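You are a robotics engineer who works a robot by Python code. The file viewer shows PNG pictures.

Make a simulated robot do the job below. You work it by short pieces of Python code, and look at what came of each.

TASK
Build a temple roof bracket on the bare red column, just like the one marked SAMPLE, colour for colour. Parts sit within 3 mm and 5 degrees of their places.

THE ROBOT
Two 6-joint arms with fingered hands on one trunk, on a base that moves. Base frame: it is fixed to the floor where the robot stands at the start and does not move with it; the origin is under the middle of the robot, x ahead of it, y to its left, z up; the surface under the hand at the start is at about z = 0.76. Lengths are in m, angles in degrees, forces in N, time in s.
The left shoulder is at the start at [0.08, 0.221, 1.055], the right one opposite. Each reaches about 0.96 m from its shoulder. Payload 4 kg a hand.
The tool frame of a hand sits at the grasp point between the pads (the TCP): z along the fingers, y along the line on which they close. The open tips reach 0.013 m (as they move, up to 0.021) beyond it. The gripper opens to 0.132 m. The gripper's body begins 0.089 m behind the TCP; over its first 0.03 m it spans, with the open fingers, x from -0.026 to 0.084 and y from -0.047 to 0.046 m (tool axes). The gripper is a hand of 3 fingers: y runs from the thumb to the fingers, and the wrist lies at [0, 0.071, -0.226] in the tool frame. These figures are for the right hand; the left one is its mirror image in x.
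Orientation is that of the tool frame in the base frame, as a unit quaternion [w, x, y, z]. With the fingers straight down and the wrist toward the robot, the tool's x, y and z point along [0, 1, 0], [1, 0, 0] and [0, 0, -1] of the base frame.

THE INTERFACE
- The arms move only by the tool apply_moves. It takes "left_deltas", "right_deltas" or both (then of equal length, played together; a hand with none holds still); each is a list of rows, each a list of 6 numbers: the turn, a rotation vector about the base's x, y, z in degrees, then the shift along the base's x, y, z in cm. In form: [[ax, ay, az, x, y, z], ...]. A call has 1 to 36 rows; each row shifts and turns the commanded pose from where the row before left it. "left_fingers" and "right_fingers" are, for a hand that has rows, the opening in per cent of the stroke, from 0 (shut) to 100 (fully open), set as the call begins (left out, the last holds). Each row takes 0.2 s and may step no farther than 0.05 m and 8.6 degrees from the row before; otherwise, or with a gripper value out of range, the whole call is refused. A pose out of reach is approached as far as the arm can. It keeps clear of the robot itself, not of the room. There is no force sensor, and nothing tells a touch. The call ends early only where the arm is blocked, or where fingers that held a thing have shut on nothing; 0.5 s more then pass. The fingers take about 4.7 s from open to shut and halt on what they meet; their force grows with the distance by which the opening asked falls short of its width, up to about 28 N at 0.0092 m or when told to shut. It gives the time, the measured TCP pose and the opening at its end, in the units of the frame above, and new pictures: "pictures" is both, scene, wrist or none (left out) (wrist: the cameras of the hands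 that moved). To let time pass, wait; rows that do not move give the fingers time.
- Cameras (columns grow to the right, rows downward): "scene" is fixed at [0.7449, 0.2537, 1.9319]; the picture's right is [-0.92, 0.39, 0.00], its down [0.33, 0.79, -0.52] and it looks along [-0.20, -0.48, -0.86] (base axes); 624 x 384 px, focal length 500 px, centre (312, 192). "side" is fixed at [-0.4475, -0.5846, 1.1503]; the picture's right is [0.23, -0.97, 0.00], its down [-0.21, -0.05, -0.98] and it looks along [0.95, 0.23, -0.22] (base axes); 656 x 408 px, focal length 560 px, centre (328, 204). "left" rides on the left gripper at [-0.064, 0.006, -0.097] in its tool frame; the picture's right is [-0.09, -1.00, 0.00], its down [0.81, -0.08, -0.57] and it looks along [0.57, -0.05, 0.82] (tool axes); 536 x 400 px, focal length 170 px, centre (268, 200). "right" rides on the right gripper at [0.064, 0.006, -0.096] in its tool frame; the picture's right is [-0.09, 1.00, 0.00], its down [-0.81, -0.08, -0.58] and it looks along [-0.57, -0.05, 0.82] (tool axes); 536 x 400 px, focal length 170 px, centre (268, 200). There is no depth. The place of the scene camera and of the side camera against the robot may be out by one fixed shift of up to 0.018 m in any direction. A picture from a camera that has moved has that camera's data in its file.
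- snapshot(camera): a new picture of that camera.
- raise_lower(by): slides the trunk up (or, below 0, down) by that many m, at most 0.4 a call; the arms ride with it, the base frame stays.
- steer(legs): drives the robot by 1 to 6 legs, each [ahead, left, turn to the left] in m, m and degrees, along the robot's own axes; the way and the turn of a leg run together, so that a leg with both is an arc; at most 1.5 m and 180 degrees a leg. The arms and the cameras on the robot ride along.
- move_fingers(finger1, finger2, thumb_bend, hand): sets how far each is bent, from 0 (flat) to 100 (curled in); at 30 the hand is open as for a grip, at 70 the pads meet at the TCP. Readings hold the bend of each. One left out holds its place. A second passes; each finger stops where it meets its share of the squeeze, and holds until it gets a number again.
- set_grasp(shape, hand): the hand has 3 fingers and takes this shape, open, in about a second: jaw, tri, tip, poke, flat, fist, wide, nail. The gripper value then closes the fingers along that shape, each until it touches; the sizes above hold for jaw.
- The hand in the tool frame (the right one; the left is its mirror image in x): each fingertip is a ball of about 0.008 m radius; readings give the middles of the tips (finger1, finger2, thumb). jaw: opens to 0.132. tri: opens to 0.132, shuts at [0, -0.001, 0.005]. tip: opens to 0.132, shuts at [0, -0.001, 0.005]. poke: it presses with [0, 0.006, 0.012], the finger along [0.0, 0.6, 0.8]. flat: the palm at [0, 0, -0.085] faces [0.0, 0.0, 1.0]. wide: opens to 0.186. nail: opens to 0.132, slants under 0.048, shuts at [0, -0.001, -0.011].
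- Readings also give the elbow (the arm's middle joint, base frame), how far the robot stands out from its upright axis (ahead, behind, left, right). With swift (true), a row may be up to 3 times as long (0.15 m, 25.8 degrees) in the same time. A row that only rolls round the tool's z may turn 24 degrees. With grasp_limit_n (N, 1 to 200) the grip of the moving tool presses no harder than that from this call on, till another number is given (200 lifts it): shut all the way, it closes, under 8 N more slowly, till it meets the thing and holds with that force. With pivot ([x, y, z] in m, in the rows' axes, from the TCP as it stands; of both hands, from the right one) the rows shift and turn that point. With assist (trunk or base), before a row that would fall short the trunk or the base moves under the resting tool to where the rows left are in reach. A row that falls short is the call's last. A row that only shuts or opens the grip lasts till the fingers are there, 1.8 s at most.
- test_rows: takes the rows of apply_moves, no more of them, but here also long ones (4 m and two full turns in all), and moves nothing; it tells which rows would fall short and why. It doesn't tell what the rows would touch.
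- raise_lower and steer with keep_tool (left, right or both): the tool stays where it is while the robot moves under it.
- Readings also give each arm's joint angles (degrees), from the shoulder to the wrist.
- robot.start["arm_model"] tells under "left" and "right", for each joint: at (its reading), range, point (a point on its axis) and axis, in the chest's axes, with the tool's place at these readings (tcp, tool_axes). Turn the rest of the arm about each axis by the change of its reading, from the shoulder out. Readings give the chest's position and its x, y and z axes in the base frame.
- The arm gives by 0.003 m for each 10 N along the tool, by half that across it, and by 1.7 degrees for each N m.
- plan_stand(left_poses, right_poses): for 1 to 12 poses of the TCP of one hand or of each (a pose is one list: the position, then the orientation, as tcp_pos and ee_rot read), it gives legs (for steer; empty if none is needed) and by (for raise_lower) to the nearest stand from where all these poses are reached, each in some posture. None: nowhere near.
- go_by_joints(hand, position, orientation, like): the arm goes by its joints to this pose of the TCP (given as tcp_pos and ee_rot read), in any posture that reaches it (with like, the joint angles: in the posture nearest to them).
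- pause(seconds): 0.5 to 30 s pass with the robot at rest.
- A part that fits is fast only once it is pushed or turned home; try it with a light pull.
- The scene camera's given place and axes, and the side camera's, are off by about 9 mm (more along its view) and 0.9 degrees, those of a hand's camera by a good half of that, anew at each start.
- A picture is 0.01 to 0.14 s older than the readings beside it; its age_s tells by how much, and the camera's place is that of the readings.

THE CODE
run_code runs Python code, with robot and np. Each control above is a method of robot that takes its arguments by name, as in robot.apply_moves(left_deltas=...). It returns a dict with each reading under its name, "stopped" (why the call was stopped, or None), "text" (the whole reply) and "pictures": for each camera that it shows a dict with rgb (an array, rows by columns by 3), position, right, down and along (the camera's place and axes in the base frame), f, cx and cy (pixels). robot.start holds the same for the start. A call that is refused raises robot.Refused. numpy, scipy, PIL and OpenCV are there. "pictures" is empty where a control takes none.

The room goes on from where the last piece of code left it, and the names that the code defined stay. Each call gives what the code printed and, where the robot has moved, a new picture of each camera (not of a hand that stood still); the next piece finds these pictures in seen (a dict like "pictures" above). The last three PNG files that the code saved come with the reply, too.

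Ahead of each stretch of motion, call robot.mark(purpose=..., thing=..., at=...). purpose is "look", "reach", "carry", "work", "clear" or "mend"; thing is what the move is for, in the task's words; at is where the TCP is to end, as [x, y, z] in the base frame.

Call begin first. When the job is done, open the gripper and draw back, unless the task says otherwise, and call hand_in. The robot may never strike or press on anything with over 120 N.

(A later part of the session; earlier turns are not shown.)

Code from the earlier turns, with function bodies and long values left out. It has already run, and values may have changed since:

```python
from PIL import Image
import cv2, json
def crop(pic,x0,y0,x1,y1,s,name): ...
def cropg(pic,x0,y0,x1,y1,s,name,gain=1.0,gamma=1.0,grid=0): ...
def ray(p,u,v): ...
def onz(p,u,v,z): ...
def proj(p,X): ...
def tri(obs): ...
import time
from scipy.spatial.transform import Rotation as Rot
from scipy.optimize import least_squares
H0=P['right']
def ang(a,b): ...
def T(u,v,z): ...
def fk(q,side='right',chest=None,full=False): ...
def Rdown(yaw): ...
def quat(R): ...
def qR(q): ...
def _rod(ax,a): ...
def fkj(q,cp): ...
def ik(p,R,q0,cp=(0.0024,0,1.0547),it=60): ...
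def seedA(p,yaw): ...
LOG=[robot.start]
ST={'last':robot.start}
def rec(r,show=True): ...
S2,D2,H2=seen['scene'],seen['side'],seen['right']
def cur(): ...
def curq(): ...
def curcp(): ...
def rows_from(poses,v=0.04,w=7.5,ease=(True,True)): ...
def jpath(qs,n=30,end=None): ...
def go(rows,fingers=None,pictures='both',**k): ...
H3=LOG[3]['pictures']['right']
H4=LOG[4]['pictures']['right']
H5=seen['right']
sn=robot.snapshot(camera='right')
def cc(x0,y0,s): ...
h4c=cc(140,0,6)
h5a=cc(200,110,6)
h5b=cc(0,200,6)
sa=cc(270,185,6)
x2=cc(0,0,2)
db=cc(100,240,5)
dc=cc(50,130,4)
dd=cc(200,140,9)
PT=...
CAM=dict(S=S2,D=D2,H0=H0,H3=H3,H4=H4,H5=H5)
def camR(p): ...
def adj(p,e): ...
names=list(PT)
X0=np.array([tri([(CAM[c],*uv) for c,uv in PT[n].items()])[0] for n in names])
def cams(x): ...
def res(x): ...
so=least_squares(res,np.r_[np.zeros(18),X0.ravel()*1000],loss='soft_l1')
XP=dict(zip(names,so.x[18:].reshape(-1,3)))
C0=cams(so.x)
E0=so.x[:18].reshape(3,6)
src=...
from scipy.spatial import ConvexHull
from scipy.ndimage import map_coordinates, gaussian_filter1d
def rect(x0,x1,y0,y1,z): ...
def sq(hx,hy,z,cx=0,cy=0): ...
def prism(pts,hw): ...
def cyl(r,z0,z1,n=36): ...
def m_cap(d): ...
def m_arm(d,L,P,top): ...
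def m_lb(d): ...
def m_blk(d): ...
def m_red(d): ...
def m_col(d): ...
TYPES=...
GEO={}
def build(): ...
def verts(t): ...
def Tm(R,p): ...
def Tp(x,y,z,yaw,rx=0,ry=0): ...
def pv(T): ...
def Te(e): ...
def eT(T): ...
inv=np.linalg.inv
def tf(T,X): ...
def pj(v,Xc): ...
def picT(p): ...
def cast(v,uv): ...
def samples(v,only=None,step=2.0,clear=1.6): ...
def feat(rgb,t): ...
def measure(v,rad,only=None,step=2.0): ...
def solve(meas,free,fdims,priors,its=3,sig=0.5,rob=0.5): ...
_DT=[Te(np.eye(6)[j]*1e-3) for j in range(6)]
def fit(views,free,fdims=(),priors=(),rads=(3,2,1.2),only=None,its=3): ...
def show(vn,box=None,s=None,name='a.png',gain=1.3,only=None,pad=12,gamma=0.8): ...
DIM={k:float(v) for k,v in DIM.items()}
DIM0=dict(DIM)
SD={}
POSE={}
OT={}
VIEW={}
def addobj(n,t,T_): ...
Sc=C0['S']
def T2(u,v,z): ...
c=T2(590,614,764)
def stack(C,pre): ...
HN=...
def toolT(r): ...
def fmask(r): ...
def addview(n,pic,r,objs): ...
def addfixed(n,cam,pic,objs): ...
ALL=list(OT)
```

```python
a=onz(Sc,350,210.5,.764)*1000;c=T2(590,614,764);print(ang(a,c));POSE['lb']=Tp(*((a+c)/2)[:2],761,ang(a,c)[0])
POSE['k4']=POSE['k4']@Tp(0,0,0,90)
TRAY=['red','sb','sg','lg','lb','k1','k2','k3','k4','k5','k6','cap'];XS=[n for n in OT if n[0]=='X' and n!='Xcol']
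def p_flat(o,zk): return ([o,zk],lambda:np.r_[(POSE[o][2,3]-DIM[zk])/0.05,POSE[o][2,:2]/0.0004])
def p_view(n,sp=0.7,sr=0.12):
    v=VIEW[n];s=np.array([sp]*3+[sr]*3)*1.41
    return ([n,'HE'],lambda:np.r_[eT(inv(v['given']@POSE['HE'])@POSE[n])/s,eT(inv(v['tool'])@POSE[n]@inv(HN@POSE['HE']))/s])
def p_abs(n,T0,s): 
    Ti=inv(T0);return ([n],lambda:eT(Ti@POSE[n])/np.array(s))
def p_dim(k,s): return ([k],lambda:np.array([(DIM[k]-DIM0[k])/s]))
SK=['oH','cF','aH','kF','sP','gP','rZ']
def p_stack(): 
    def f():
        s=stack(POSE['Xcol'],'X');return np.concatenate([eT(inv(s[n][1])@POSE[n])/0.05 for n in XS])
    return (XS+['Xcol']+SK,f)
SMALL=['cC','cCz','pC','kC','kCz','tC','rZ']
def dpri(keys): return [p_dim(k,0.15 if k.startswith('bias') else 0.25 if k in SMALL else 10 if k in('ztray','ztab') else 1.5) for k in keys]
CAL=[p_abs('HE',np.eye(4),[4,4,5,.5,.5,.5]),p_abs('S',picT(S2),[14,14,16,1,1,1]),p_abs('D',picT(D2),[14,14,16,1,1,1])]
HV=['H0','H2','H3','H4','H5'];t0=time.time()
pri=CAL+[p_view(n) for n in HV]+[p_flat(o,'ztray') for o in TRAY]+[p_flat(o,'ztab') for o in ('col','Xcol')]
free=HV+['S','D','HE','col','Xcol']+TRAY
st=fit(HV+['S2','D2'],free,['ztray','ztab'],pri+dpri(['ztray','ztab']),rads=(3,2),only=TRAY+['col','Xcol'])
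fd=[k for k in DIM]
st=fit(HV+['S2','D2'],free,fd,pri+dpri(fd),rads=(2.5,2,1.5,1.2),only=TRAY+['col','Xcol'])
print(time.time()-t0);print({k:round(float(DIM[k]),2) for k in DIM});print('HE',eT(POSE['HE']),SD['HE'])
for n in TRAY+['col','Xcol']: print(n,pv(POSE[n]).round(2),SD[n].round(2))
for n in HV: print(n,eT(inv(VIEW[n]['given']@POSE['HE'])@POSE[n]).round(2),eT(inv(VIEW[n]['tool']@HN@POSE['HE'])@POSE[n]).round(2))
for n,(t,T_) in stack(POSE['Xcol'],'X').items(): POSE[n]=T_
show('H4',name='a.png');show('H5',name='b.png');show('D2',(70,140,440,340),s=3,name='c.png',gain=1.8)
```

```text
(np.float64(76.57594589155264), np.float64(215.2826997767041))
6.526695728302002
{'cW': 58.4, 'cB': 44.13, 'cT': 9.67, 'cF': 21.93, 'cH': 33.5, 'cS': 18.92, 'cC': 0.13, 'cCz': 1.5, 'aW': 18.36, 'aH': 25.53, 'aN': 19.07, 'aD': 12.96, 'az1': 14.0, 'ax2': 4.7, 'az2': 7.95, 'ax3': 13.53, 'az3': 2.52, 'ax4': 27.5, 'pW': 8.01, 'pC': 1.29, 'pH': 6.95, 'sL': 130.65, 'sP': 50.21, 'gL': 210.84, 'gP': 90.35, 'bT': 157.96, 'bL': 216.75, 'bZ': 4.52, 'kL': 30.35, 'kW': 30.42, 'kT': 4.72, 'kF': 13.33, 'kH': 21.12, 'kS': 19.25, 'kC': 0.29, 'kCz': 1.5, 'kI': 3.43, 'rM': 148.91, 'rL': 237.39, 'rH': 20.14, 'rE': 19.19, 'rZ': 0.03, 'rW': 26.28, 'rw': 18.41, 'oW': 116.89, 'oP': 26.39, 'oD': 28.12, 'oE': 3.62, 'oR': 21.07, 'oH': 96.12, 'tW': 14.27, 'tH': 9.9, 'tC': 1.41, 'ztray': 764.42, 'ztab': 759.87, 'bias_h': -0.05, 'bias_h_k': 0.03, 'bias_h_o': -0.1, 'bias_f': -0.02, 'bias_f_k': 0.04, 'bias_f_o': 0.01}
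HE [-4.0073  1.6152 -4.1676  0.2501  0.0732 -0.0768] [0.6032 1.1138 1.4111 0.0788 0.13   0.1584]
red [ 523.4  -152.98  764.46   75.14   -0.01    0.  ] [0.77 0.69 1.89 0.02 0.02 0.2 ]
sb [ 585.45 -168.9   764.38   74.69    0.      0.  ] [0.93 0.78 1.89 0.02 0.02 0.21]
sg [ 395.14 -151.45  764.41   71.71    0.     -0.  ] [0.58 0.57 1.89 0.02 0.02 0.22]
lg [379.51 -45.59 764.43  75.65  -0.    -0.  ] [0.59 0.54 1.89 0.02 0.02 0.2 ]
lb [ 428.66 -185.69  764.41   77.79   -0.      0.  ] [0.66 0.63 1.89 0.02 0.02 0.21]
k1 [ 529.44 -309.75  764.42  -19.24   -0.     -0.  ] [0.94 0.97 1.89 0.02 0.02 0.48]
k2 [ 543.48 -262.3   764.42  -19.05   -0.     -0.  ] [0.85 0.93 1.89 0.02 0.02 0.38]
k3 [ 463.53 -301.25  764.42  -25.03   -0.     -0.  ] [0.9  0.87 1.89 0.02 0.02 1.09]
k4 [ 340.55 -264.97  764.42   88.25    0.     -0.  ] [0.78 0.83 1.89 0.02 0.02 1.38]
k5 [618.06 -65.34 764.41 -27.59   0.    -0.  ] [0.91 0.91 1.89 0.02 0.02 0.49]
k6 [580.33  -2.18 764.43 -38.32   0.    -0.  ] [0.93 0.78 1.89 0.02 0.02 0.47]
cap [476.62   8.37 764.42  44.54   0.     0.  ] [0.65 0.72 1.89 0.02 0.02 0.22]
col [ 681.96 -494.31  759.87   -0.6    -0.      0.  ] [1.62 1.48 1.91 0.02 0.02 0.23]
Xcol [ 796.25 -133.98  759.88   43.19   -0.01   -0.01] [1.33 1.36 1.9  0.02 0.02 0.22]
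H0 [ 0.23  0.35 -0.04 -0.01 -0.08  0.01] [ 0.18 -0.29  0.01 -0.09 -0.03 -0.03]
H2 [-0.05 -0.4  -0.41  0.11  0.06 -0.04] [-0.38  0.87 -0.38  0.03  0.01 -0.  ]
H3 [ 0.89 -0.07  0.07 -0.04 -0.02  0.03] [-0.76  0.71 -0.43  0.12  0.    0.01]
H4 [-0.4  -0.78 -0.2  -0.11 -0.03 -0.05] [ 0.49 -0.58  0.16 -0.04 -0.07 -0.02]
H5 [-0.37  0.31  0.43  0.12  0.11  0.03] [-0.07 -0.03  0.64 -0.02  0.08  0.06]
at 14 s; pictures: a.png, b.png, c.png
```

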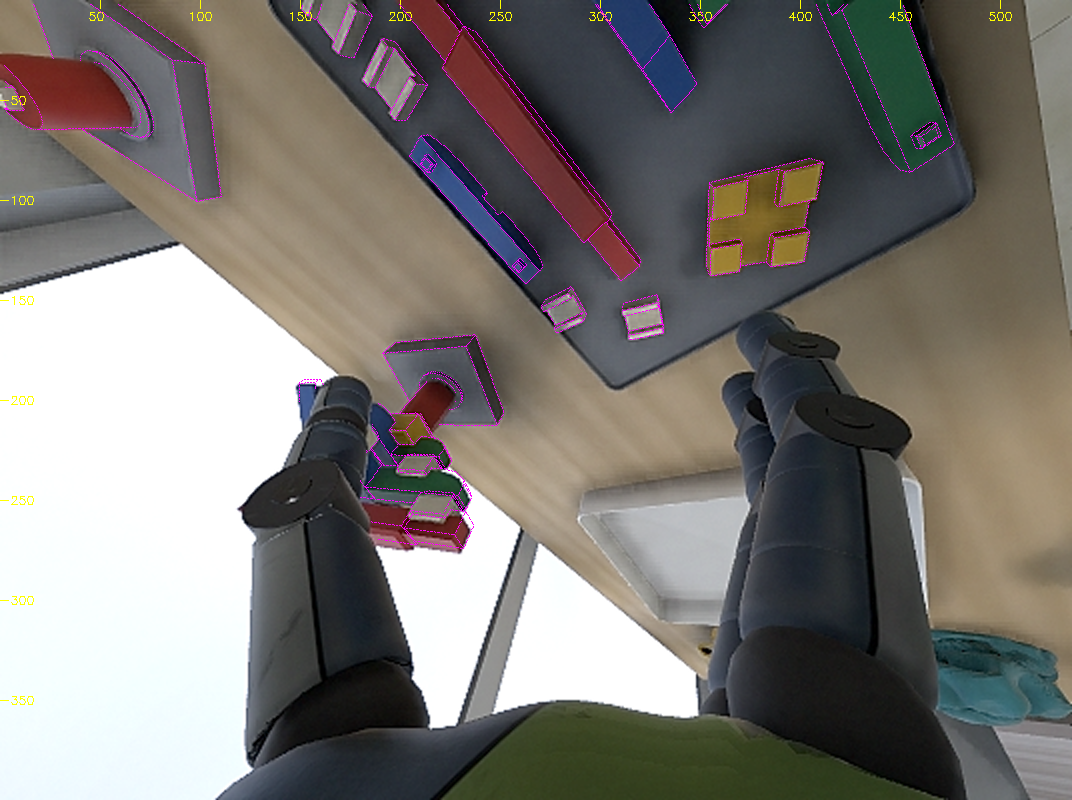

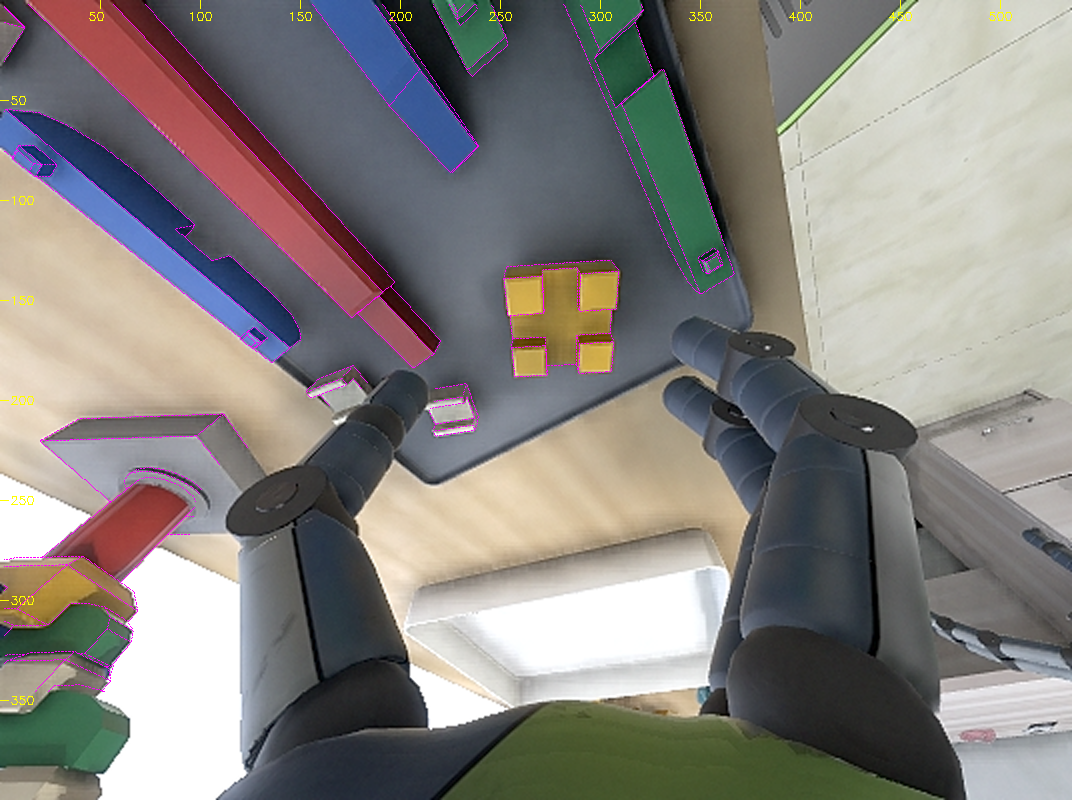

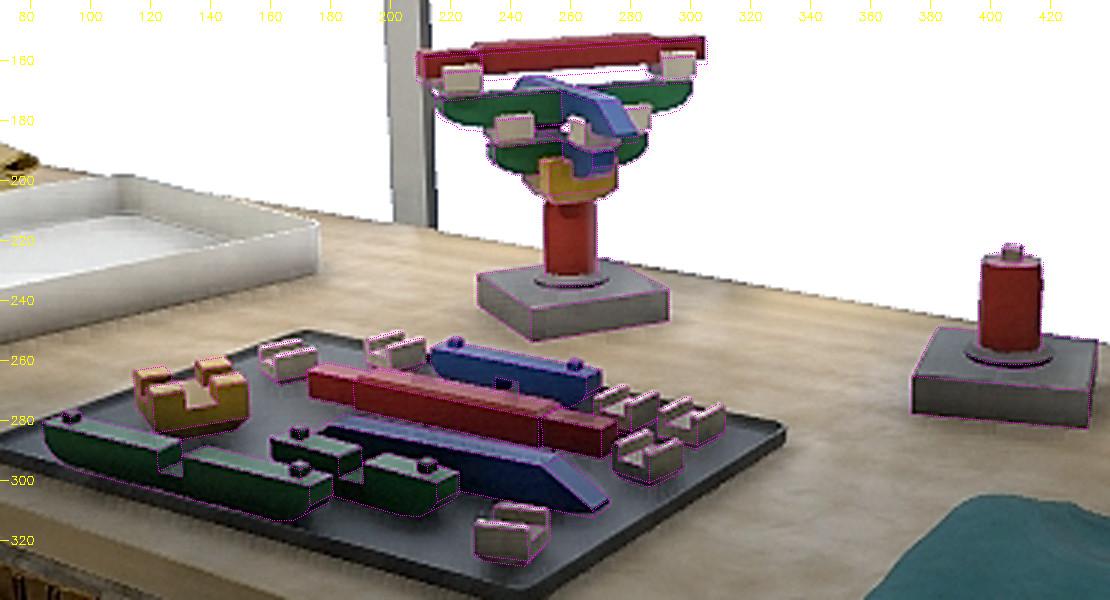

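```python
def m_cap(d):
    W,B,t,F,H,s,c=d['cW']/2,d['cB']/2,d['cT'],d['cF'],d['cH'],d['cS']/2,d['cC']
    o=[sq(B,B,0)+sq(W,W,t)+sq(W,W,F)]
    for a in (-1,1):
        for b in (-1,1):
            o.append(rect(a*s,a*W,b*s,b*W,F)+rect(a*s,a*W,b*s,b*W,H-d['cCz'])+rect(a*(s+c),a*W,b*(s+c),b*W,H))
    return o
def m_blk(d):
    L,W,t,F,H,s,c=d['kL']/2,d['kW']/2,d['kT'],d['kF'],d['kH'],d['kS']/2,d['kC']
    o=[sq(L-d['kI'],W-d['kI'],0)+sq(L,W,t)+sq(L,W,F)]
    for b in (-1,1): o.append([[x,b*y,z] for x in (-L,L) for y,z in ((s,F),(W,F),(W,H),(s+c,H),(s,H-d['kCz']))])
    return o
TYPES['cap']=m_cap;TYPES['blk']=m_blk
DIM.update(cC=1.5,kC=1.5,kF=14.,kH=22.,aH=26.,cH=34.,rE=20.,kT=6.);DIM0.update(DIM);build()
for n,(t,T_) in stack(POSE['Xcol'],'X').items(): POSE[n]=T_
_fm=fmask
def fmask(r):
    m=_fm(r);m[346:,:75]=1e9;m[346:,490:]=1e9;return m
VIEW['H5']['mask']=fmask(LOG[5])
t0=time.time()
st=fit(HV+['S2','D2'],free+XS,fd,pri+dpri(fd)+[p_stack()],rads=(2.5,2,1.5,1.2,1.2),its=2)
print(time.time()-t0);print({k:round(float(DIM[k]),2) for k in DIM});print('HE',eT(POSE['HE']),SD['HE'])
for n in TRAY+['col','Xcol']: print(n,pv(POSE[n]).round(2),SD[n].round(2))
def drawtips(vn,a,box,s,rad=8):
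    v=VIEW[vn];Ci=inv(HN@POSE['HE'])
    for t in np.array(v['r']['right_fingertips'])*1000:
        c=tf(Ci,t);d=np.linalg.norm(c);w=c/d;u=np.cross(w,[0,1,0]);u/=np.linalg.norm(u);u2=np.cross(w,u);al=np.arcsin(rad/d)
        for th in np.linspace(0,2*np.pi,90):
            q=(pj(v,w*np.cos(al)+np.sin(al)*(u*np.cos(th)+u2*np.sin(th)))-box[:2])*s;cv2.circle(a,(int(q[0]),int(q[1])),1,(0,255,255),-1)
    return a
box=(170,110,380,240);Image.fromarray(drawtips('H5',show('H5',box,5,None),box,5)).save('a.png')
show('H5',(0,200,140,400),5,name='b.png');show('D2',['Xcol','Xred'],name='c.png',gain=1.6)
```

```text
8.412839412689209
{'cW': 58.23, 'cB': 42.96, 'cT': 9.81, 'cF': 22.37, 'cH': 34.93, 'cS': 18.89, 'cC': 1.3, 'cCz': 1.44, 'aW': 18.39, 'aH': 25.86, 'aN': 19.01, 'aD': 13.08, 'az1': 13.76, 'ax2': 6.31, 'az2': 6.83, 'ax3': 14.45, 'az3': 2.71, 'ax4': 27.46, 'pW': 8.04, 'pC': 1.31, 'pH': 6.94, 'sL': 130.61, 'sP': 50.16, 'gL': 210.5, 'gP': 90.16, 'bT': 150.28, 'bL': 216.23, 'bZ': 5.41, 'kL': 30.18, 'kW': 29.93, 'kT': 4.95, 'kF': 14.44, 'kH': 22.27, 'kS': 18.51, 'kC': 1.01, 'kCz': 1.46, 'kI': 3.75, 'rM': 149.15, 'rL': 236.99, 'rH': 20.45, 'rE': 19.51, 'rZ': -0.09, 'rW': 26.27, 'rw': 18.46, 'oW': 116.79, 'oP': 26.35, 'oD': 27.5, 'oE': 3.24, 'oR': 21.11, 'oH': 96.34, 'tW': 14.48, 'tH': 9.67, 'tC': 1.33, 'ztray': 764.08, 'ztab': 759.9, 'bias_h': -0.1, 'bias_h_k': 0.01, 'bias_h_o': -0.11, 'bias_f': -0.08, 'bias_f_k': 0.05, 'bias_f_o': -0.01}
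HE [-3.9707  1.6472 -3.9699  0.2662  0.0915 -0.0859] [0.5629 1.0233 1.3405 0.07   0.1263 0.154 ]
red [ 523.43 -152.81  764.14   75.16   -0.01   -0.  ] [0.74 0.61 1.77 0.02 0.02 0.19]
sb [ 585.44 -168.7   764.06   74.7     0.      0.  ] [0.91 0.69 1.77 0.02 0.02 0.2 ]
sg [ 395.18 -151.3   764.08   71.7    -0.     -0.  ] [0.52 0.53 1.77 0.02 0.02 0.22]
lg [379.57 -45.39 764.1   75.65  -0.    -0.  ] [0.51 0.51 1.77 0.02 0.02 0.2 ]
lb [ 428.75 -185.3   764.08   77.77   -0.      0.  ] [0.6  0.59 1.77 0.02 0.02 0.2 ]
k1 [ 529.37 -309.2   764.07  -19.38   -0.     -0.  ] [0.86 0.93 1.77 0.02 0.02 0.48]
k2 [ 543.37 -261.83  764.07  -19.14   -0.     -0.  ] [0.77 0.9  1.77 0.02 0.02 0.37]
k3 [ 463.45 -300.91  764.08  -24.81   -0.     -0.  ] [0.83 0.83 1.77 0.02 0.02 1.02]
k4 [ 340.74 -264.37  764.08   88.21   -0.     -0.  ] [0.69 0.81 1.77 0.02 0.02 1.28]
k5 [617.67 -65.26 764.07 -27.78   0.    -0.  ] [0.81 0.89 1.77 0.02 0.02 0.49]
k6 [580.05  -2.22 764.07 -38.45   0.     0.  ] [0.87 0.72 1.77 0.02 0.02 0.49]
cap [476.55   8.34 764.06  44.52   0.    -0.  ] [0.56 0.69 1.77 0.02 0.02 0.22]
col [ 681.93 -493.7   759.88   -0.55   -0.01    0.  ] [1.57 1.36 1.79 0.02 0.02 0.22]
Xcol [ 796.11 -133.71  759.91   43.17   -0.01    0.  ] [1.3  1.23 1.79 0.02 0.02 0.2 ]
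at 14 s; pictures: a.png, b.png, c.png
```

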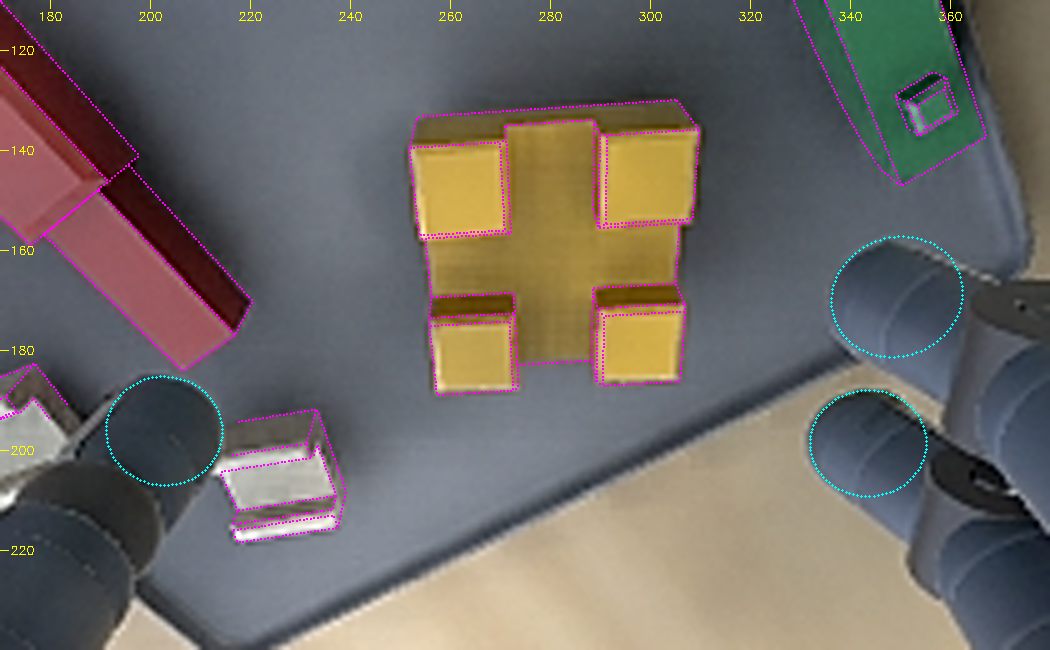

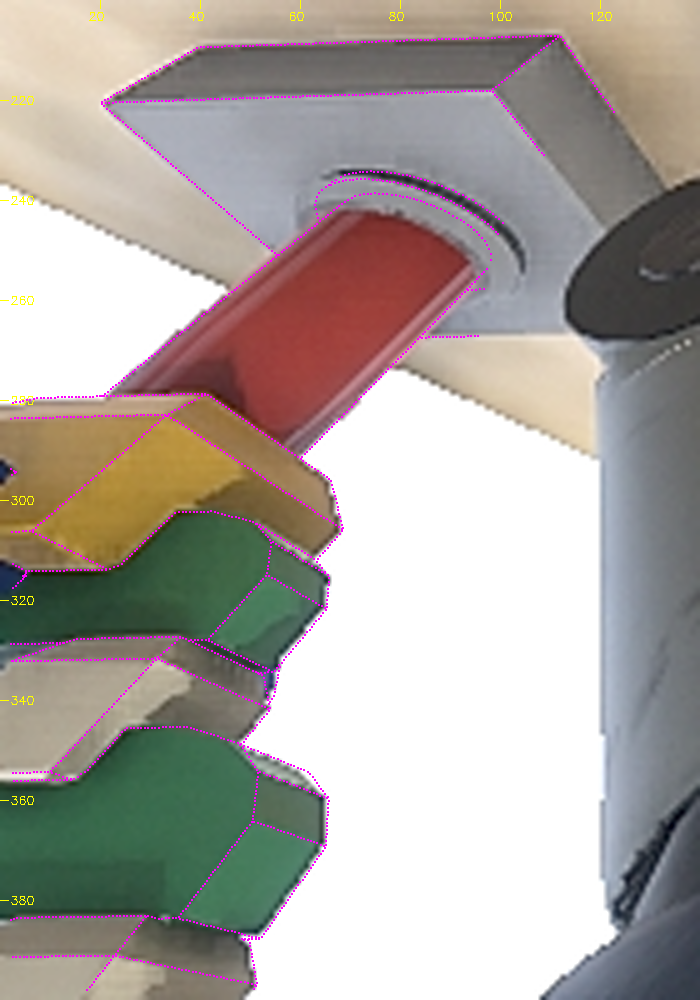

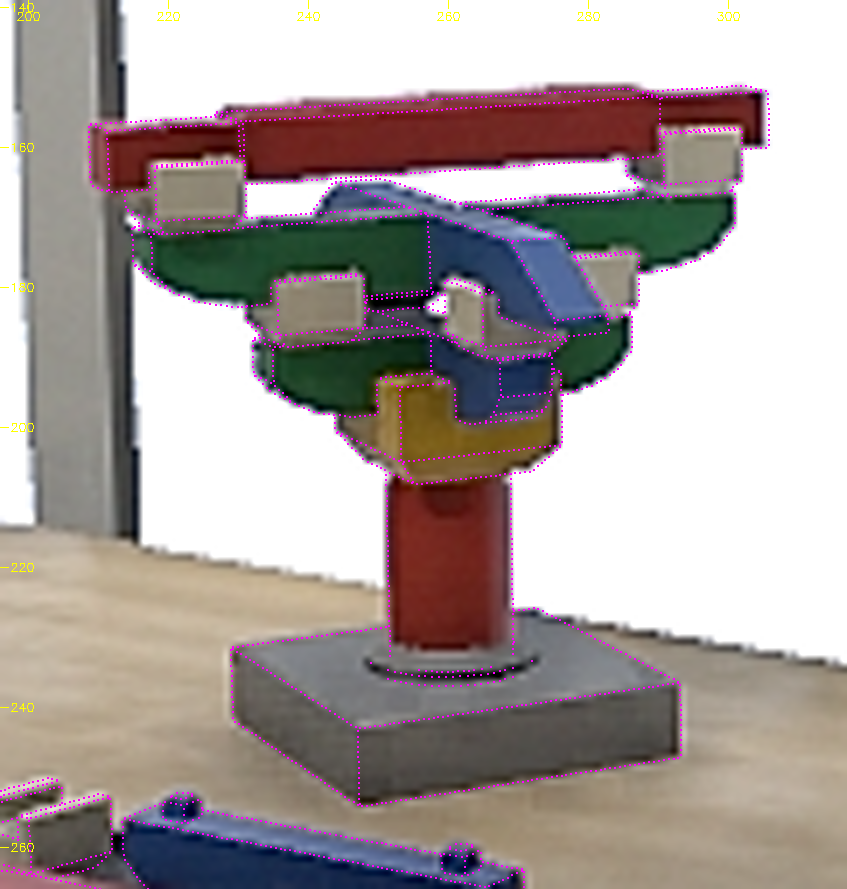

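```python
DIM.update(oD=30.,oE=4.);DIM0.update(oD=30.,oE=4.,bT=150.);SMALL+=['oD','oE'];build()
def tool(vn): return POSE[vn]@inv(HN@POSE['HE'])
def TD(x,y,z,yaw): return Tm(Rdown(yaw),[x,y,z])
def spline(Ts,blend=30,n=12):
    """polyline through tool poses (mm) with rounded corners"""
    from scipy.spatial.transform import Slerp
    Pp=np.array([t[:3,3] for t in Ts]);sl=Slerp(np.arange(len(Ts)),Rot.from_matrix([t[:3,:3] for t in Ts]))
    W=np.c_[Pp,np.arange(len(Ts))];pts=[W[0]];bl=np.broadcast_to(blend,len(Ts))
    for i in range(1,len(W)-1):
        la=np.linalg.norm(Pp[i]-Pp[i-1]);lb=np.linalg.norm(Pp[i+1]-Pp[i])
        A=W[i]+(W[i-1]-W[i])*min(0.5,bl[i]/max(la,1e-6));B=W[i]+(W[i+1]-W[i])*min(0.5,bl[i]/max(lb,1e-6))
        pts+=list(np.linspace(pts[-1],A,n)[1:]);pts+=[(1-s)**2*A+2*s*(1-s)*W[i]+s*s*B for s in np.linspace(0,1,n)[1:]]
    pts+=list(np.linspace(pts[-1],W[-1],n)[1:]);pts=np.array(pts)
    return list(zip(pts[:,:3]/1000,sl(np.clip(pts[:,3],0,len(Ts)-1)).as_matrix()))
WORLD=list(ALL);NV=[5]
def look(objs=None,rads=(3,1.5,1),ref=None):
    """register a new hand picture against the things that stand still"""
    r=ST['last'];n='H%d'%(len(LOG)-1);pic=robot.snapshot(camera='right')['pictures']['right']
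    addview(n,pic,r,WORLD if objs is None else objs);ST['view']=n
    st=fit([n],[n],[],[p_view(n)],rads=rads,only=ref)
    print(n,'tool',pv(tool(n)@Tp(0,0,0,90)@Tp(0,0,0,0,180)).round(2),'vs reading',eT(inv(VIEW[n]['tool'])@tool(n)).round(2),'sd',SD[n].round(2));print({k[1]:v for k,v in st.items()})
    return n
c=pv(POSE['cap']);G=TD(c[0],c[1],DIM['ztray']+16.5+5.5,c[3]+90)
robot.mark(purpose='reach',thing='yellow cap block',at=list(G[:3,3]/1000))
A=G.copy();A[2,3]+=45
r=go(rows_from(spline([tool('H5'),A,G]),v=0.025),fingers=54)
n=look();print(eT(inv(G)@tool(n)),r['right_fingertips']);show(n)
```

```text
#6 t 16.0 stopped None tcp [0.4758, 0.0084, 0.785] rot [-0.003, -0.379, 0.925, 0.001] open 0.0706 q [-38.9, 10.3, 0.0, 96.0, 139.9, 98.9, 75.1] chest [0.0033, 0.0023, 1.3144] ['scene', 'right']
H6 tool [474.6    8.18 785.27 134.57   0.09  -0.3 ] vs reading [ 1.01  0.68 -0.27 -0.06 -0.18 -0.01] sd [0.05 0.05 0.03 0.02 0.02 0.01]
{'red': (254, 0.41), 'sb': (160, 0.19), 'lg': (293, 0.19), 'lb': (141, 0.28), 'k5': (32, 0.17), 'k6': (104, 0.19), 'cap': (383, 0.25), 'Xcol': (217, 0.22)}
[ 1.5019  1.2465  0.8061 -0.2965  0.0938 -0.0501] [[0.0125, 0.0439, 0.0052], [-0.0121, 0.0448, 0.0053], [0.0, -0.0441, 0.0045]]
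at 16 s; pictures: scene, right, side, a.png
```

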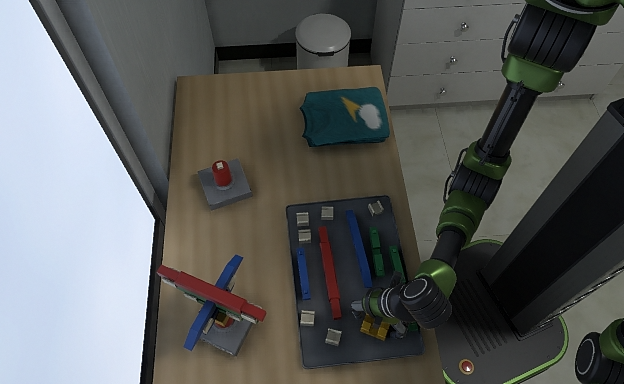

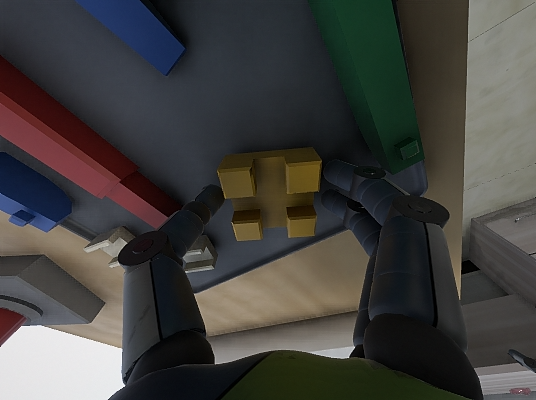

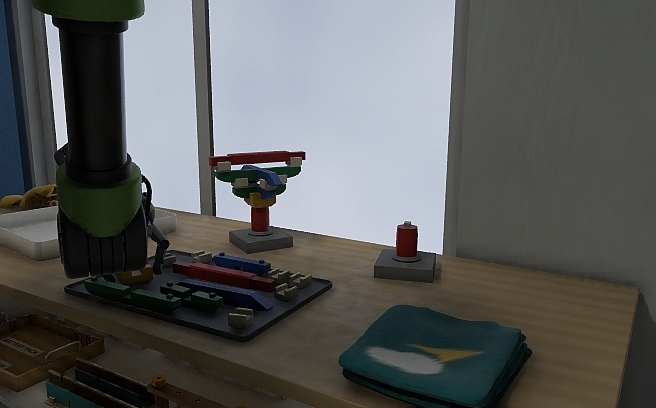

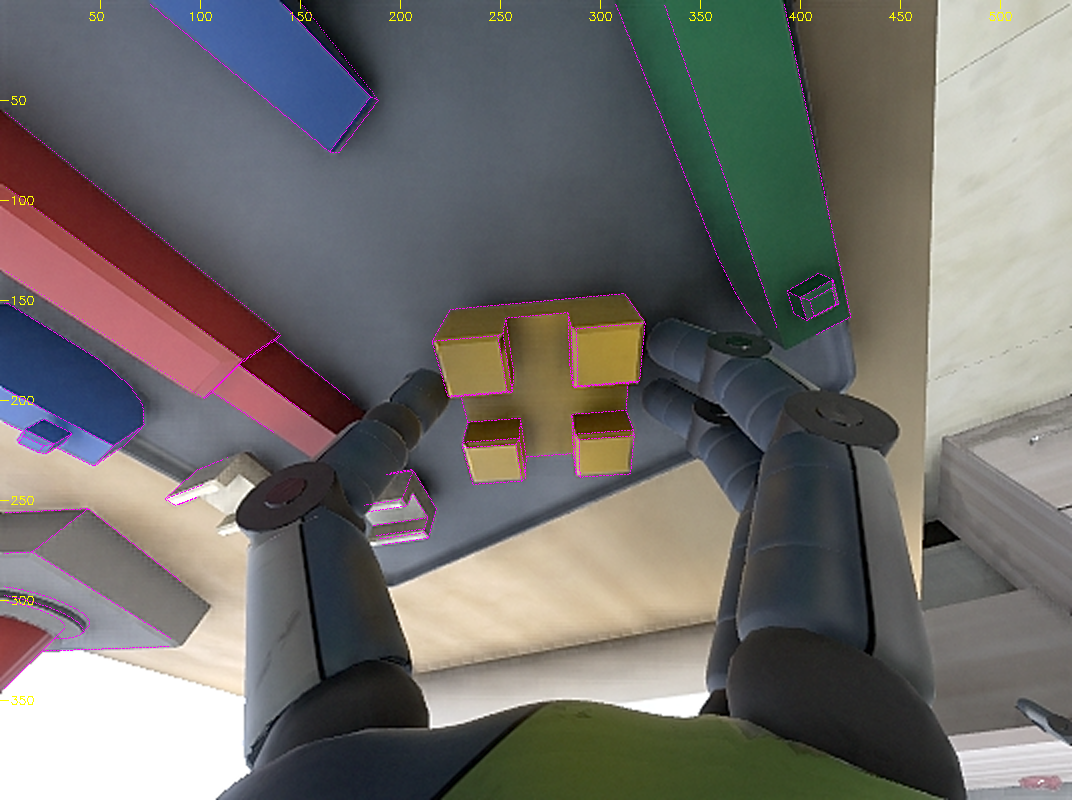

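```python
def delta(Ta,Tb):
    return np.r_[np.degrees(Rot.from_matrix(Tb[:3,:3]@Ta[:3,:3].T).as_rotvec()),(Tb[:3,3]-Ta[:3,3])/10].round(4).tolist()
Z=[0,0,0,0,0,0]
r=go([delta(tool(n),G),Z,Z],fingers=0,grasp_limit_n=12)
print(r['text'])
WORLD.remove('cap');addobj('cap7','cap',POSE['cap'].copy())
n=look(WORLD+['cap7'],ref=WORLD)
fit([n],['cap7'],[],[p_abs('cap7',POSE['cap7'],[3,3,3,3,3,3])],only=['cap7'])
print(eT(inv(G)@tool(n)),'moved',eT(inv(POSE['cap'])@POSE['cap7']),SD['cap7']);show(n,(170,110,380,280))
```

```text
#7 t 17.1 stopped None tcp [0.4768, 0.0089, 0.7854] rot [0.0, -0.38, 0.925, -0.002] open 0.0541 q [-39.0, 10.4, 0.0, 95.8, 139.4, 98.7, 75.3] chest [0.0034, 0.0023, 1.3144] ['scene', 'right']
t: 17.1
left_tcp_pos: [0.3873, 0.6198, 0.7713]
left_ee_rot: [-0.003, 0.686, 0.685, 0.246]
left_opening: 0.132
left_shape: jaw
left_bend: [30.0, 30.0, 30.0]
left_fingertips: [[-0.0113, 0.0739, 0.0049], [0.0119, 0.0732, 0.0052], [-0.0008, -0.0754, 0.0038]]
left_joint angles: [46.7, 8.3, 0.0, 95.6, -28.3, -103.4, -46.3]
left_elbow: [0.1431, 0.2862, 0.9475]
right_tcp_pos: [0.4768, 0.0089, 0.7854]
right_ee_rot: [0.0, -0.38, 0.925, -0.002]
right_opening: 0.0541
right_shape: jaw
right_bend: [53.0, 53.0, 54.0]
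right_fingertips: [[0.0123, 0.0359, 0.0047], [-0.0119, 0.0361, 0.005], [0.0001, -0.0349, 0.0038]]
right_joint angles: [-39.0, 10.4, 0.0, 95.8, 139.4, 98.7, 75.3]
right_elbow: [0.1616, -0.1564, 0.9544]
right joints allow a turn about the tool's z of: [20.0, -50.0]
trunk travel left (down, up): [-0.567, 0.273]
robot x, y, heading: [-0.001, -0.0001, 0.0]
stands out: [0.536, 0.29, 0.638, 0.32]
chest position: [0.0034, 0.0023, 1.3144]
chest axes: [[1.0, 0.0, -0.0019], [0.0, 1.0, -0.0013], [0.0019, 0.0013, 1.0]]
H7 tool [476.56   8.73 785.69 134.56  -0.03   0.2 ] vs reading [ 0.29  0.05 -0.29 -0.02 -0.11  0.1 ] sd [0.06 0.05 0.04 0.03 0.02 0.01]
{'red': (274, 0.4), 'sb': (162, 0.16), 'lg': (303, 0.21), 'lb': (128, 0.3), 'k5': (58, 0.35), 'k6': (81, 0.22), 'Xcol': (231, 0.22)}
[-0.2819  0.2676  0.3943  0.1952 -0.0279 -0.0417] moved [ 0.3599  0.3392 -0.1952  0.7105 -0.7943  0.1664] [0.0867 0.1115 0.1075 0.2064 0.1284 0.0836]
at 17 s; pictures: scene, right, side, a.png
```

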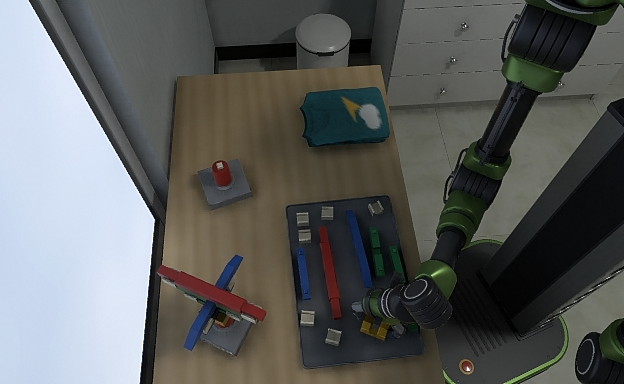

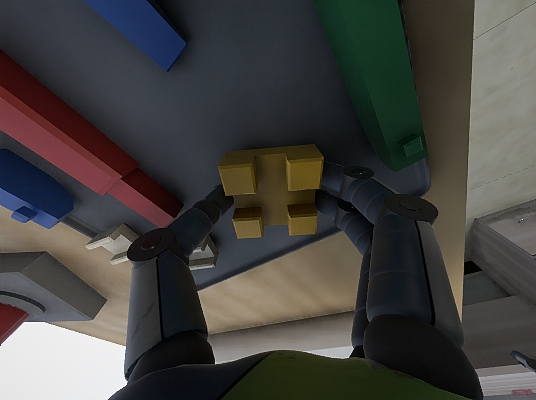

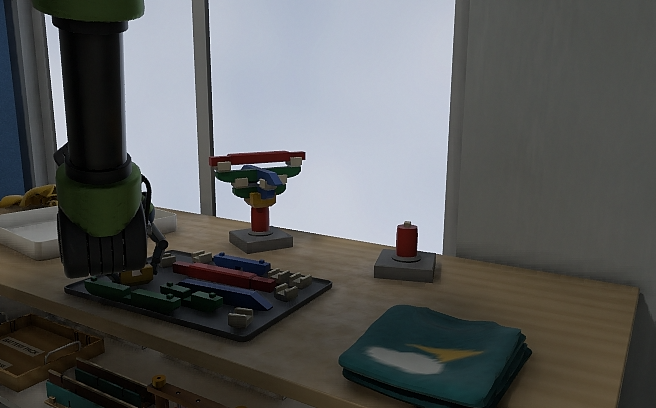

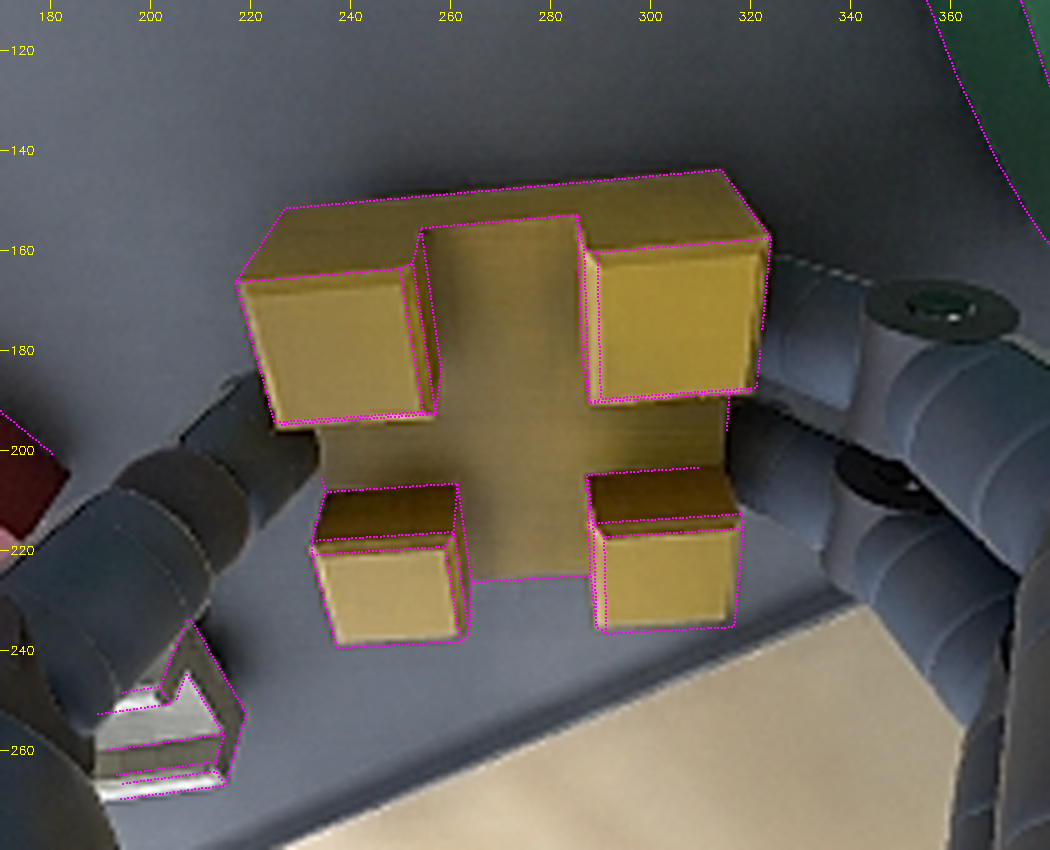

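```python
def m_cap(d):
    W,B,t,F,H,s,c=d['cW']/2,d['cB']/2,d['cT'],d['cF'],d['cH'],d['cS']/2,d['cC']
    o=[sq(B,B,0)+sq(W,W,t)+sq(W,W,F)]
    for a in (-1,1):
        for b in (-1,1):
            o.append(rect(a*s,a*W,b*s,b*W,F)+rect(a*s,a*W,b*s,b*W,H-d['cCz'])+rect(a*(s+c),a*(W-c),b*(s+c),b*(W-c),H))
    return o
def m_blk(d):
    L,W,t,F,H,s,c=d['kL']/2,d['kW']/2,d['kT'],d['kF'],d['kH'],d['kS']/2,d['kC']
    o=[sq(L-d['kI'],W-d['kI'],0)+sq(L,W,t)+sq(L,W,F)]
    for b in (-1,1): o.append(rect(-L,L,b*s,b*W,F)+rect(-L,L,b*s,b*W,H-d['kCz'])+rect(-L+c,L-c,b*(s+c),b*(W-c),H))
    return o
def m_red(d):
    M,L,H,e,W,c=d['rM']/2,d['rL']/2,d['rH'],d['rE'],d['rW']/2,d['rC']
    o=[sq(M,W,0)+sq(M,W,H-c)+sq(M,W-c,H)]
    for s in (-1,1): o.append(rect(s*M,s*L,-d['rw']/2,d['rw']/2,d['rZ'])+rect(s*M,s*L,-d['rw']/2,d['rw']/2,e))
    return o
TYPES.update(cap=m_cap,blk=m_blk,red=m_red)
u=dict(rC=3.,rH=22.,rE=19.,cC=1.5,cCz=1.5,kC=1.5,kCz=1.5,cH=34.5,kS=19.);DIM.update(u);DIM0.update(u);build()
HV+=['H6'];fd=list(DIM)
pri=CAL+[p_view(n) for n in HV]+[p_flat(o,'ztray') for o in TRAY]+[p_flat(o,'ztab') for o in ('col','Xcol')]
free=HV+['S','D','HE','col','Xcol']+TRAY
st=fit(HV+['S2','D2'],free+XS,fd,pri+dpri(fd)+[p_stack()],rads=(2,1.5,1.2,1.0,1.0),its=2)
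print({k:round(float(DIM[k]),2) for k in DIM});print('HE',eT(POSE['HE']),SD['HE'])
for n in TRAY+['col','Xcol']: print(n,pv(POSE[n]).round(2),SD[n].round(2))
show('H6',(0,100,230,280),name='a.png');show('H6',['cap'],name='b.png');cropg(VIEW['H6'],70,215,230,280,7,'c.png',1.2,.9,10);
```

```text
{'cW': 58.34, 'cB': 42.75, 'cT': 9.85, 'cF': 22.24, 'cH': 35.14, 'cS': 18.83, 'cC': 1.42, 'cCz': 1.46, 'aW': 18.26, 'aH': 25.89, 'aN': 19.11, 'aD': 13.11, 'az1': 13.8, 'ax2': 6.02, 'az2': 6.96, 'ax3': 14.6, 'az3': 2.64, 'ax4': 27.57, 'pW': 8.06, 'pC': 1.29, 'pH': 6.96, 'sL': 130.44, 'sP': 50.11, 'gL': 210.46, 'gP': 90.16, 'bT': 148.36, 'bL': 216.77, 'bZ': 5.11, 'kL': 30.34, 'kW': 30.22, 'kT': 5.02, 'kF': 14.48, 'kH': 23.15, 'kS': 18.76, 'kC': 1.41, 'kCz': 1.46, 'kI': 3.89, 'rM': 148.18, 'rL': 236.78, 'rH': 23.22, 'rE': 19.31, 'rZ': -0.12, 'rW': 26.27, 'rw': 18.39, 'oW': 117.1, 'oP': 26.4, 'oD': 29.36, 'oE': 4.4, 'oR': 21.29, 'oH': 96.34, 'tW': 14.55, 'tH': 9.71, 'tC': 1.33, 'ztray': 763.39, 'ztab': 759.07, 'bias_h': -0.07, 'bias_h_k': -0.03, 'bias_h_o': -0.14, 'bias_f': -0.05, 'bias_f_k': 0.02, 'bias_f_o': -0.05, 'rC': 3.01}
HE [-3.7436  1.1747 -3.3895  0.2564  0.1052 -0.0665] [0.5222 0.9447 1.2113 0.0605 0.1159 0.1442]
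red [ 523.67 -152.55  763.57   75.13   -0.02   -0.02] [0.73 0.54 1.59 0.02 0.02 0.18]
sb [ 585.49 -168.63  763.3    74.76    0.      0.01] [0.89 0.61 1.59 0.02 0.02 0.19]
sg [ 395.33 -151.09  763.38   71.66   -0.     -0.  ] [0.51 0.48 1.59 0.02 0.02 0.2 ]
lg [379.74 -45.15 763.39  75.61  -0.     0.  ] [0.48 0.45 1.59 0.02 0.02 0.18]
lb [ 428.8  -185.44  763.38   77.74   -0.      0.  ] [0.59 0.53 1.59 0.02 0.02 0.19]
k1 [ 529.52 -309.17  763.38  -19.28    0.      0.  ] [0.78 0.91 1.59 0.02 0.02 0.48]
k2 [ 543.49 -261.8   763.38  -19.12    0.     -0.  ] [0.69 0.89 1.59 0.02 0.02 0.37]
k3 [ 463.54 -300.77  763.38  -25.17   -0.     -0.  ] [0.76 0.83 1.59 0.02 0.02 1.07]
k4 [ 340.78 -264.07  763.39   88.51    0.     -0.  ] [0.65 0.78 1.59 0.02 0.02 1.25]
k5 [617.81 -65.11 763.37 -27.78   0.    -0.  ] [0.75 0.86 1.59 0.02 0.02 0.44]
k6 [580.22  -2.11 763.37 -38.39   0.    -0.  ] [0.81 0.68 1.59 0.02 0.02 0.39]
cap [476.76   8.68 763.36  44.48   0.     0.  ] [0.52 0.64 1.59 0.02 0.02 0.19]
col [ 682.15 -493.65  759.06   -0.56   -0.      0.  ] [1.44 1.3  1.6  0.02 0.02 0.21]
Xcol [ 796.37 -133.59  759.08   43.18   -0.01   -0.  ] [1.22 1.16 1.6  0.02 0.02 0.18]
at 17 s; pictures: a.png, b.png, c.png
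```

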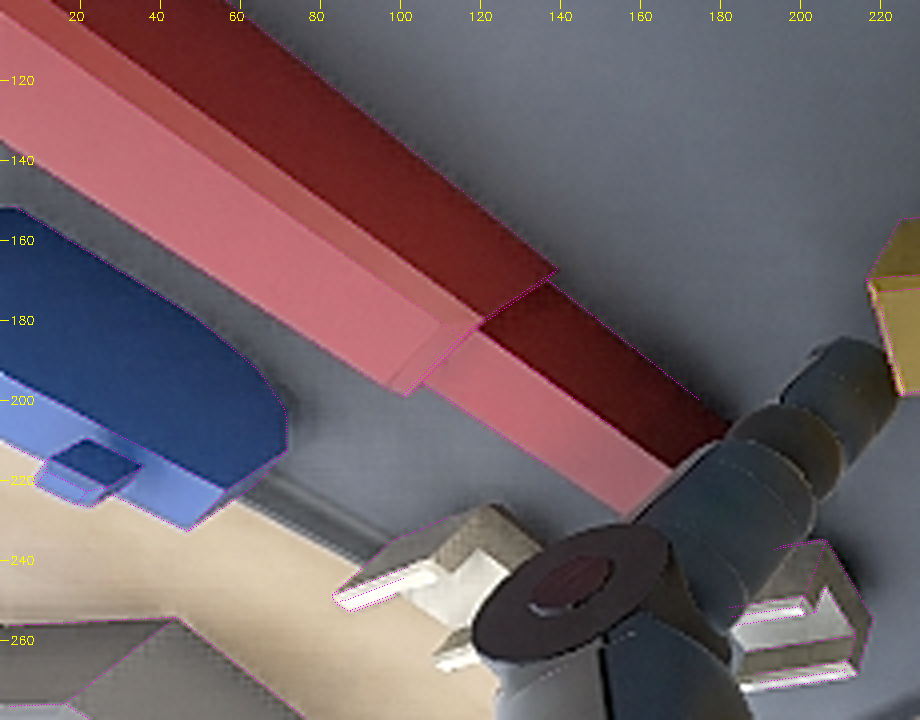

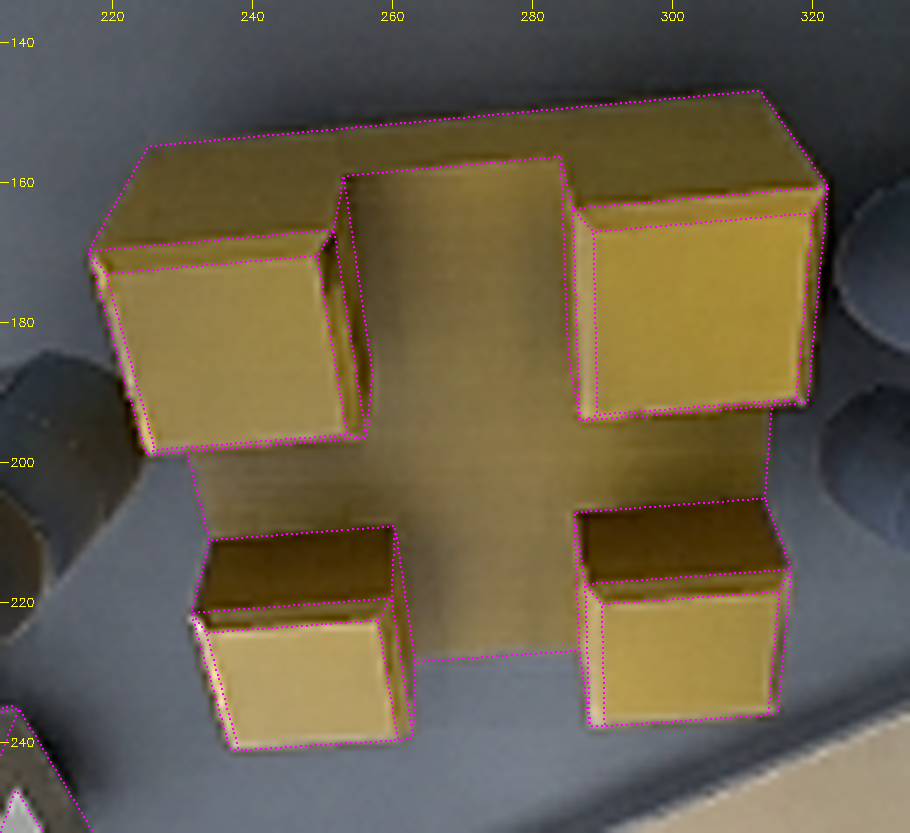

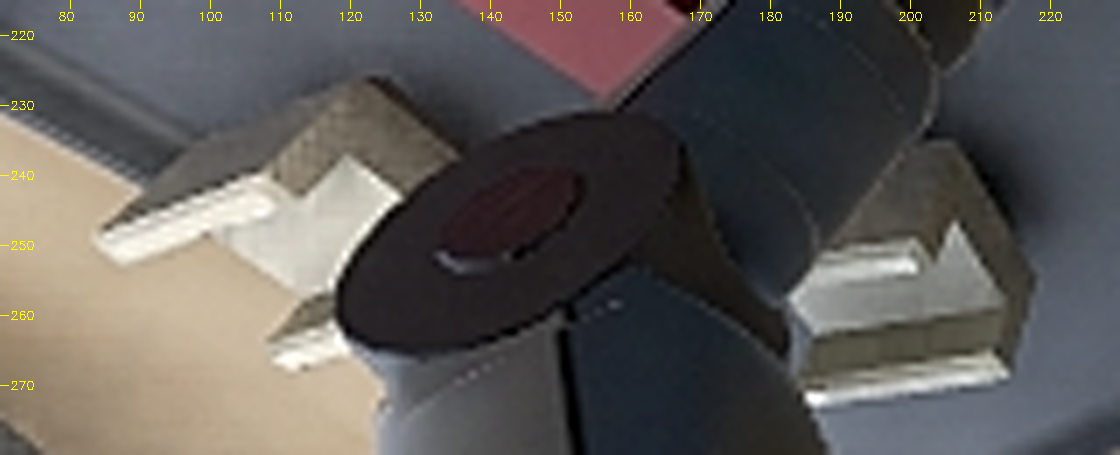

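```python
def m_red(d):
    M,L,H,e,W,c=d['rM']/2,d['rL']/2,d['rH'],d['rE'],d['rW']/2,d['rC']
    o=[sq(M,W,0)+sq(M,W,H-c)+sq(M-c,W-c,H)]
    for s in (-1,1): o.append(rect(s*M,s*L,-d['rw']/2,d['rw']/2,d['rZ'])+rect(s*M,s*L,-d['rw']/2,d['rw']/2,e))
    return o
TYPES['red']=m_red;DIM['rM']=149.;build()
HELD={}
def lookh(rads=(3,1.5,1),hrads=(3,1.5,1,0.8),ref=None):
    r=ST['last'];i=len(LOG)-1;n='H%d'%i;o='%s@%d'%(HELD['name'],i);pic=robot.snapshot(camera='right')['pictures']['right']
    addview(n,pic,r,WORLD+[o]);addobj(o,HELD['type'],tool(n)@HELD['T']);ST['view']=n
    st2=fit([n],[o],[],[p_abs(o,POSE[o],[3,3,3,4,4,4])],only=[o],rads=hrads);Tn=inv(tool(n))@POSE[o]
    for rad in rads:
        st=fit([n],[n],[],[p_view(n)],rads=(rad,),only=WORLD if ref is None else ref);POSE[o]=tool(n)@Tn
    print(n,'tool',pv(tool(n)@Tp(0,0,0,90)@Tp(0,0,0,0,180)).round(2),'vs reading',eT(inv(VIEW[n]['tool'])@tool(n)).round(2),'sd',SD[n].round(2));print({k[1]:v for k,v in {**st,**st2}.items()})
    print('slip in hand',eT(inv(HELD['T'])@Tn).round(2),'sd',SD[o].round(2),'part',pv(POSE[o]).round(2));HELD['T']=Tn;HELD['obj']=o
    return n
fit(['H7'],['H7'],[],[p_view('H7')],only=WORLD);fit(['H7'],['cap7'],[],[p_abs('cap7',POSE['cap7'],[3]*6)],only=['cap7'])
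print('moved',eT(inv(POSE['cap'])@POSE['cap7']))
HELD.update(name='cap',type='cap',T=inv(tool('H7'))@POSE['cap7'])
goal=stack(POSE['col'],'B')['Bcap'][1];G=goal@inv(HELD['T']);print(pv(G@Tp(0,0,0,90)@Tp(0,0,0,0,180)))
def up(T,dz,dx=0,dy=0):
    T=T.copy();T[:3,3]+=[dx,dy,dz];return T
def check(poses,cp=None,q=None,verbose=True):
    q=curq() if q is None else q;cp=curcp() if cp is None else cp;Q=[];bad=0
    for p,R in poses:
        q,ok=ik(p,R,q,cp);Q.append(q);bad+=not ok
    Q=np.array(Q)
    if verbose: print('bad',bad,'of',len(Q),'min',Q.min(0).round(),'max',Q.max(0).round(),'end',Q[-1].round())
    return Q
T0=tool('H7');path=spline([T0,up(T0,80),TD(668,-400,945,92)],blend=45);check(path)
rows=rows_from(path,v=0.045);t=robot.test_rows(right_deltas=rows)['text'];print(len(rows),t)
assert t.startswith('every')
robot.mark(purpose='carry',thing='yellow cap block',at=list(G[:3,3]/1000))
r=go(rows);n=lookh();show(n,name='a.png');show(n,['col',HELD['obj']],name='b.png')
```

```text
moved [-0.0382 -0.0504  0.0747  0.1551 -0.0673  0.0486]
[ 682.3911 -493.6437  877.6893   89.4431    0.0599    0.3508]
bad 0 of 34 min [-39.  10.  76. 138.  99.  59.] max [ 11.  40. 107. 140. 108.  75.] end [ 11.  40.  76. 140. 102.  64.]
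14 every row is in reach
right fingertips at the last pose, as now bent (base frame): [[0.656, -0.362, 0.941], [0.68, -0.362, 0.941], [0.671, -0.433, 0.942]]
#8 t 20.6 stopped None tcp [0.6712, -0.3981, 0.9466] rot [-0.001, -0.017, 1.0, 0.002] open 0.0534 q [10.4, 40.7, 0.0, 75.7, 140.1, 102.6, 63.8] chest [0.0034, 0.0023, 1.3144] ['scene', 'right']
H8 tool [ 673.07 -398.61  946.01   91.95    0.22   -0.15] vs reading [-1.86 -0.57  0.58  0.08  0.11 -0.  ] sd [0.13 0.13 0.08 0.02 0.02 0.02]
{'red': (1, 1.08), 'sb': (230, 0.12), 'k1': (30, 0.1), 'k2': (86, 0.19), 'k5': (99, 0.12), 'col': (243, 0.22), 'Xcol': (59, 0.08), 'Xsg': (19, 0.14), 'Xka': (18, 0.09), 'Xlg': (4, 0.23), 'Xlb': (49, 0.14), 'cap@8': (400, 0.14)}
slip in hand [ 0.05  0.43  0.22 -0.6   0.06 -0.05] sd [0.08 0.09 0.09 0.16 0.11 0.08] part [ 672.81 -398.    923.95    1.9    -0.1     0.22]
at 21 s; pictures: scene, right, side, a.png, b.png
```

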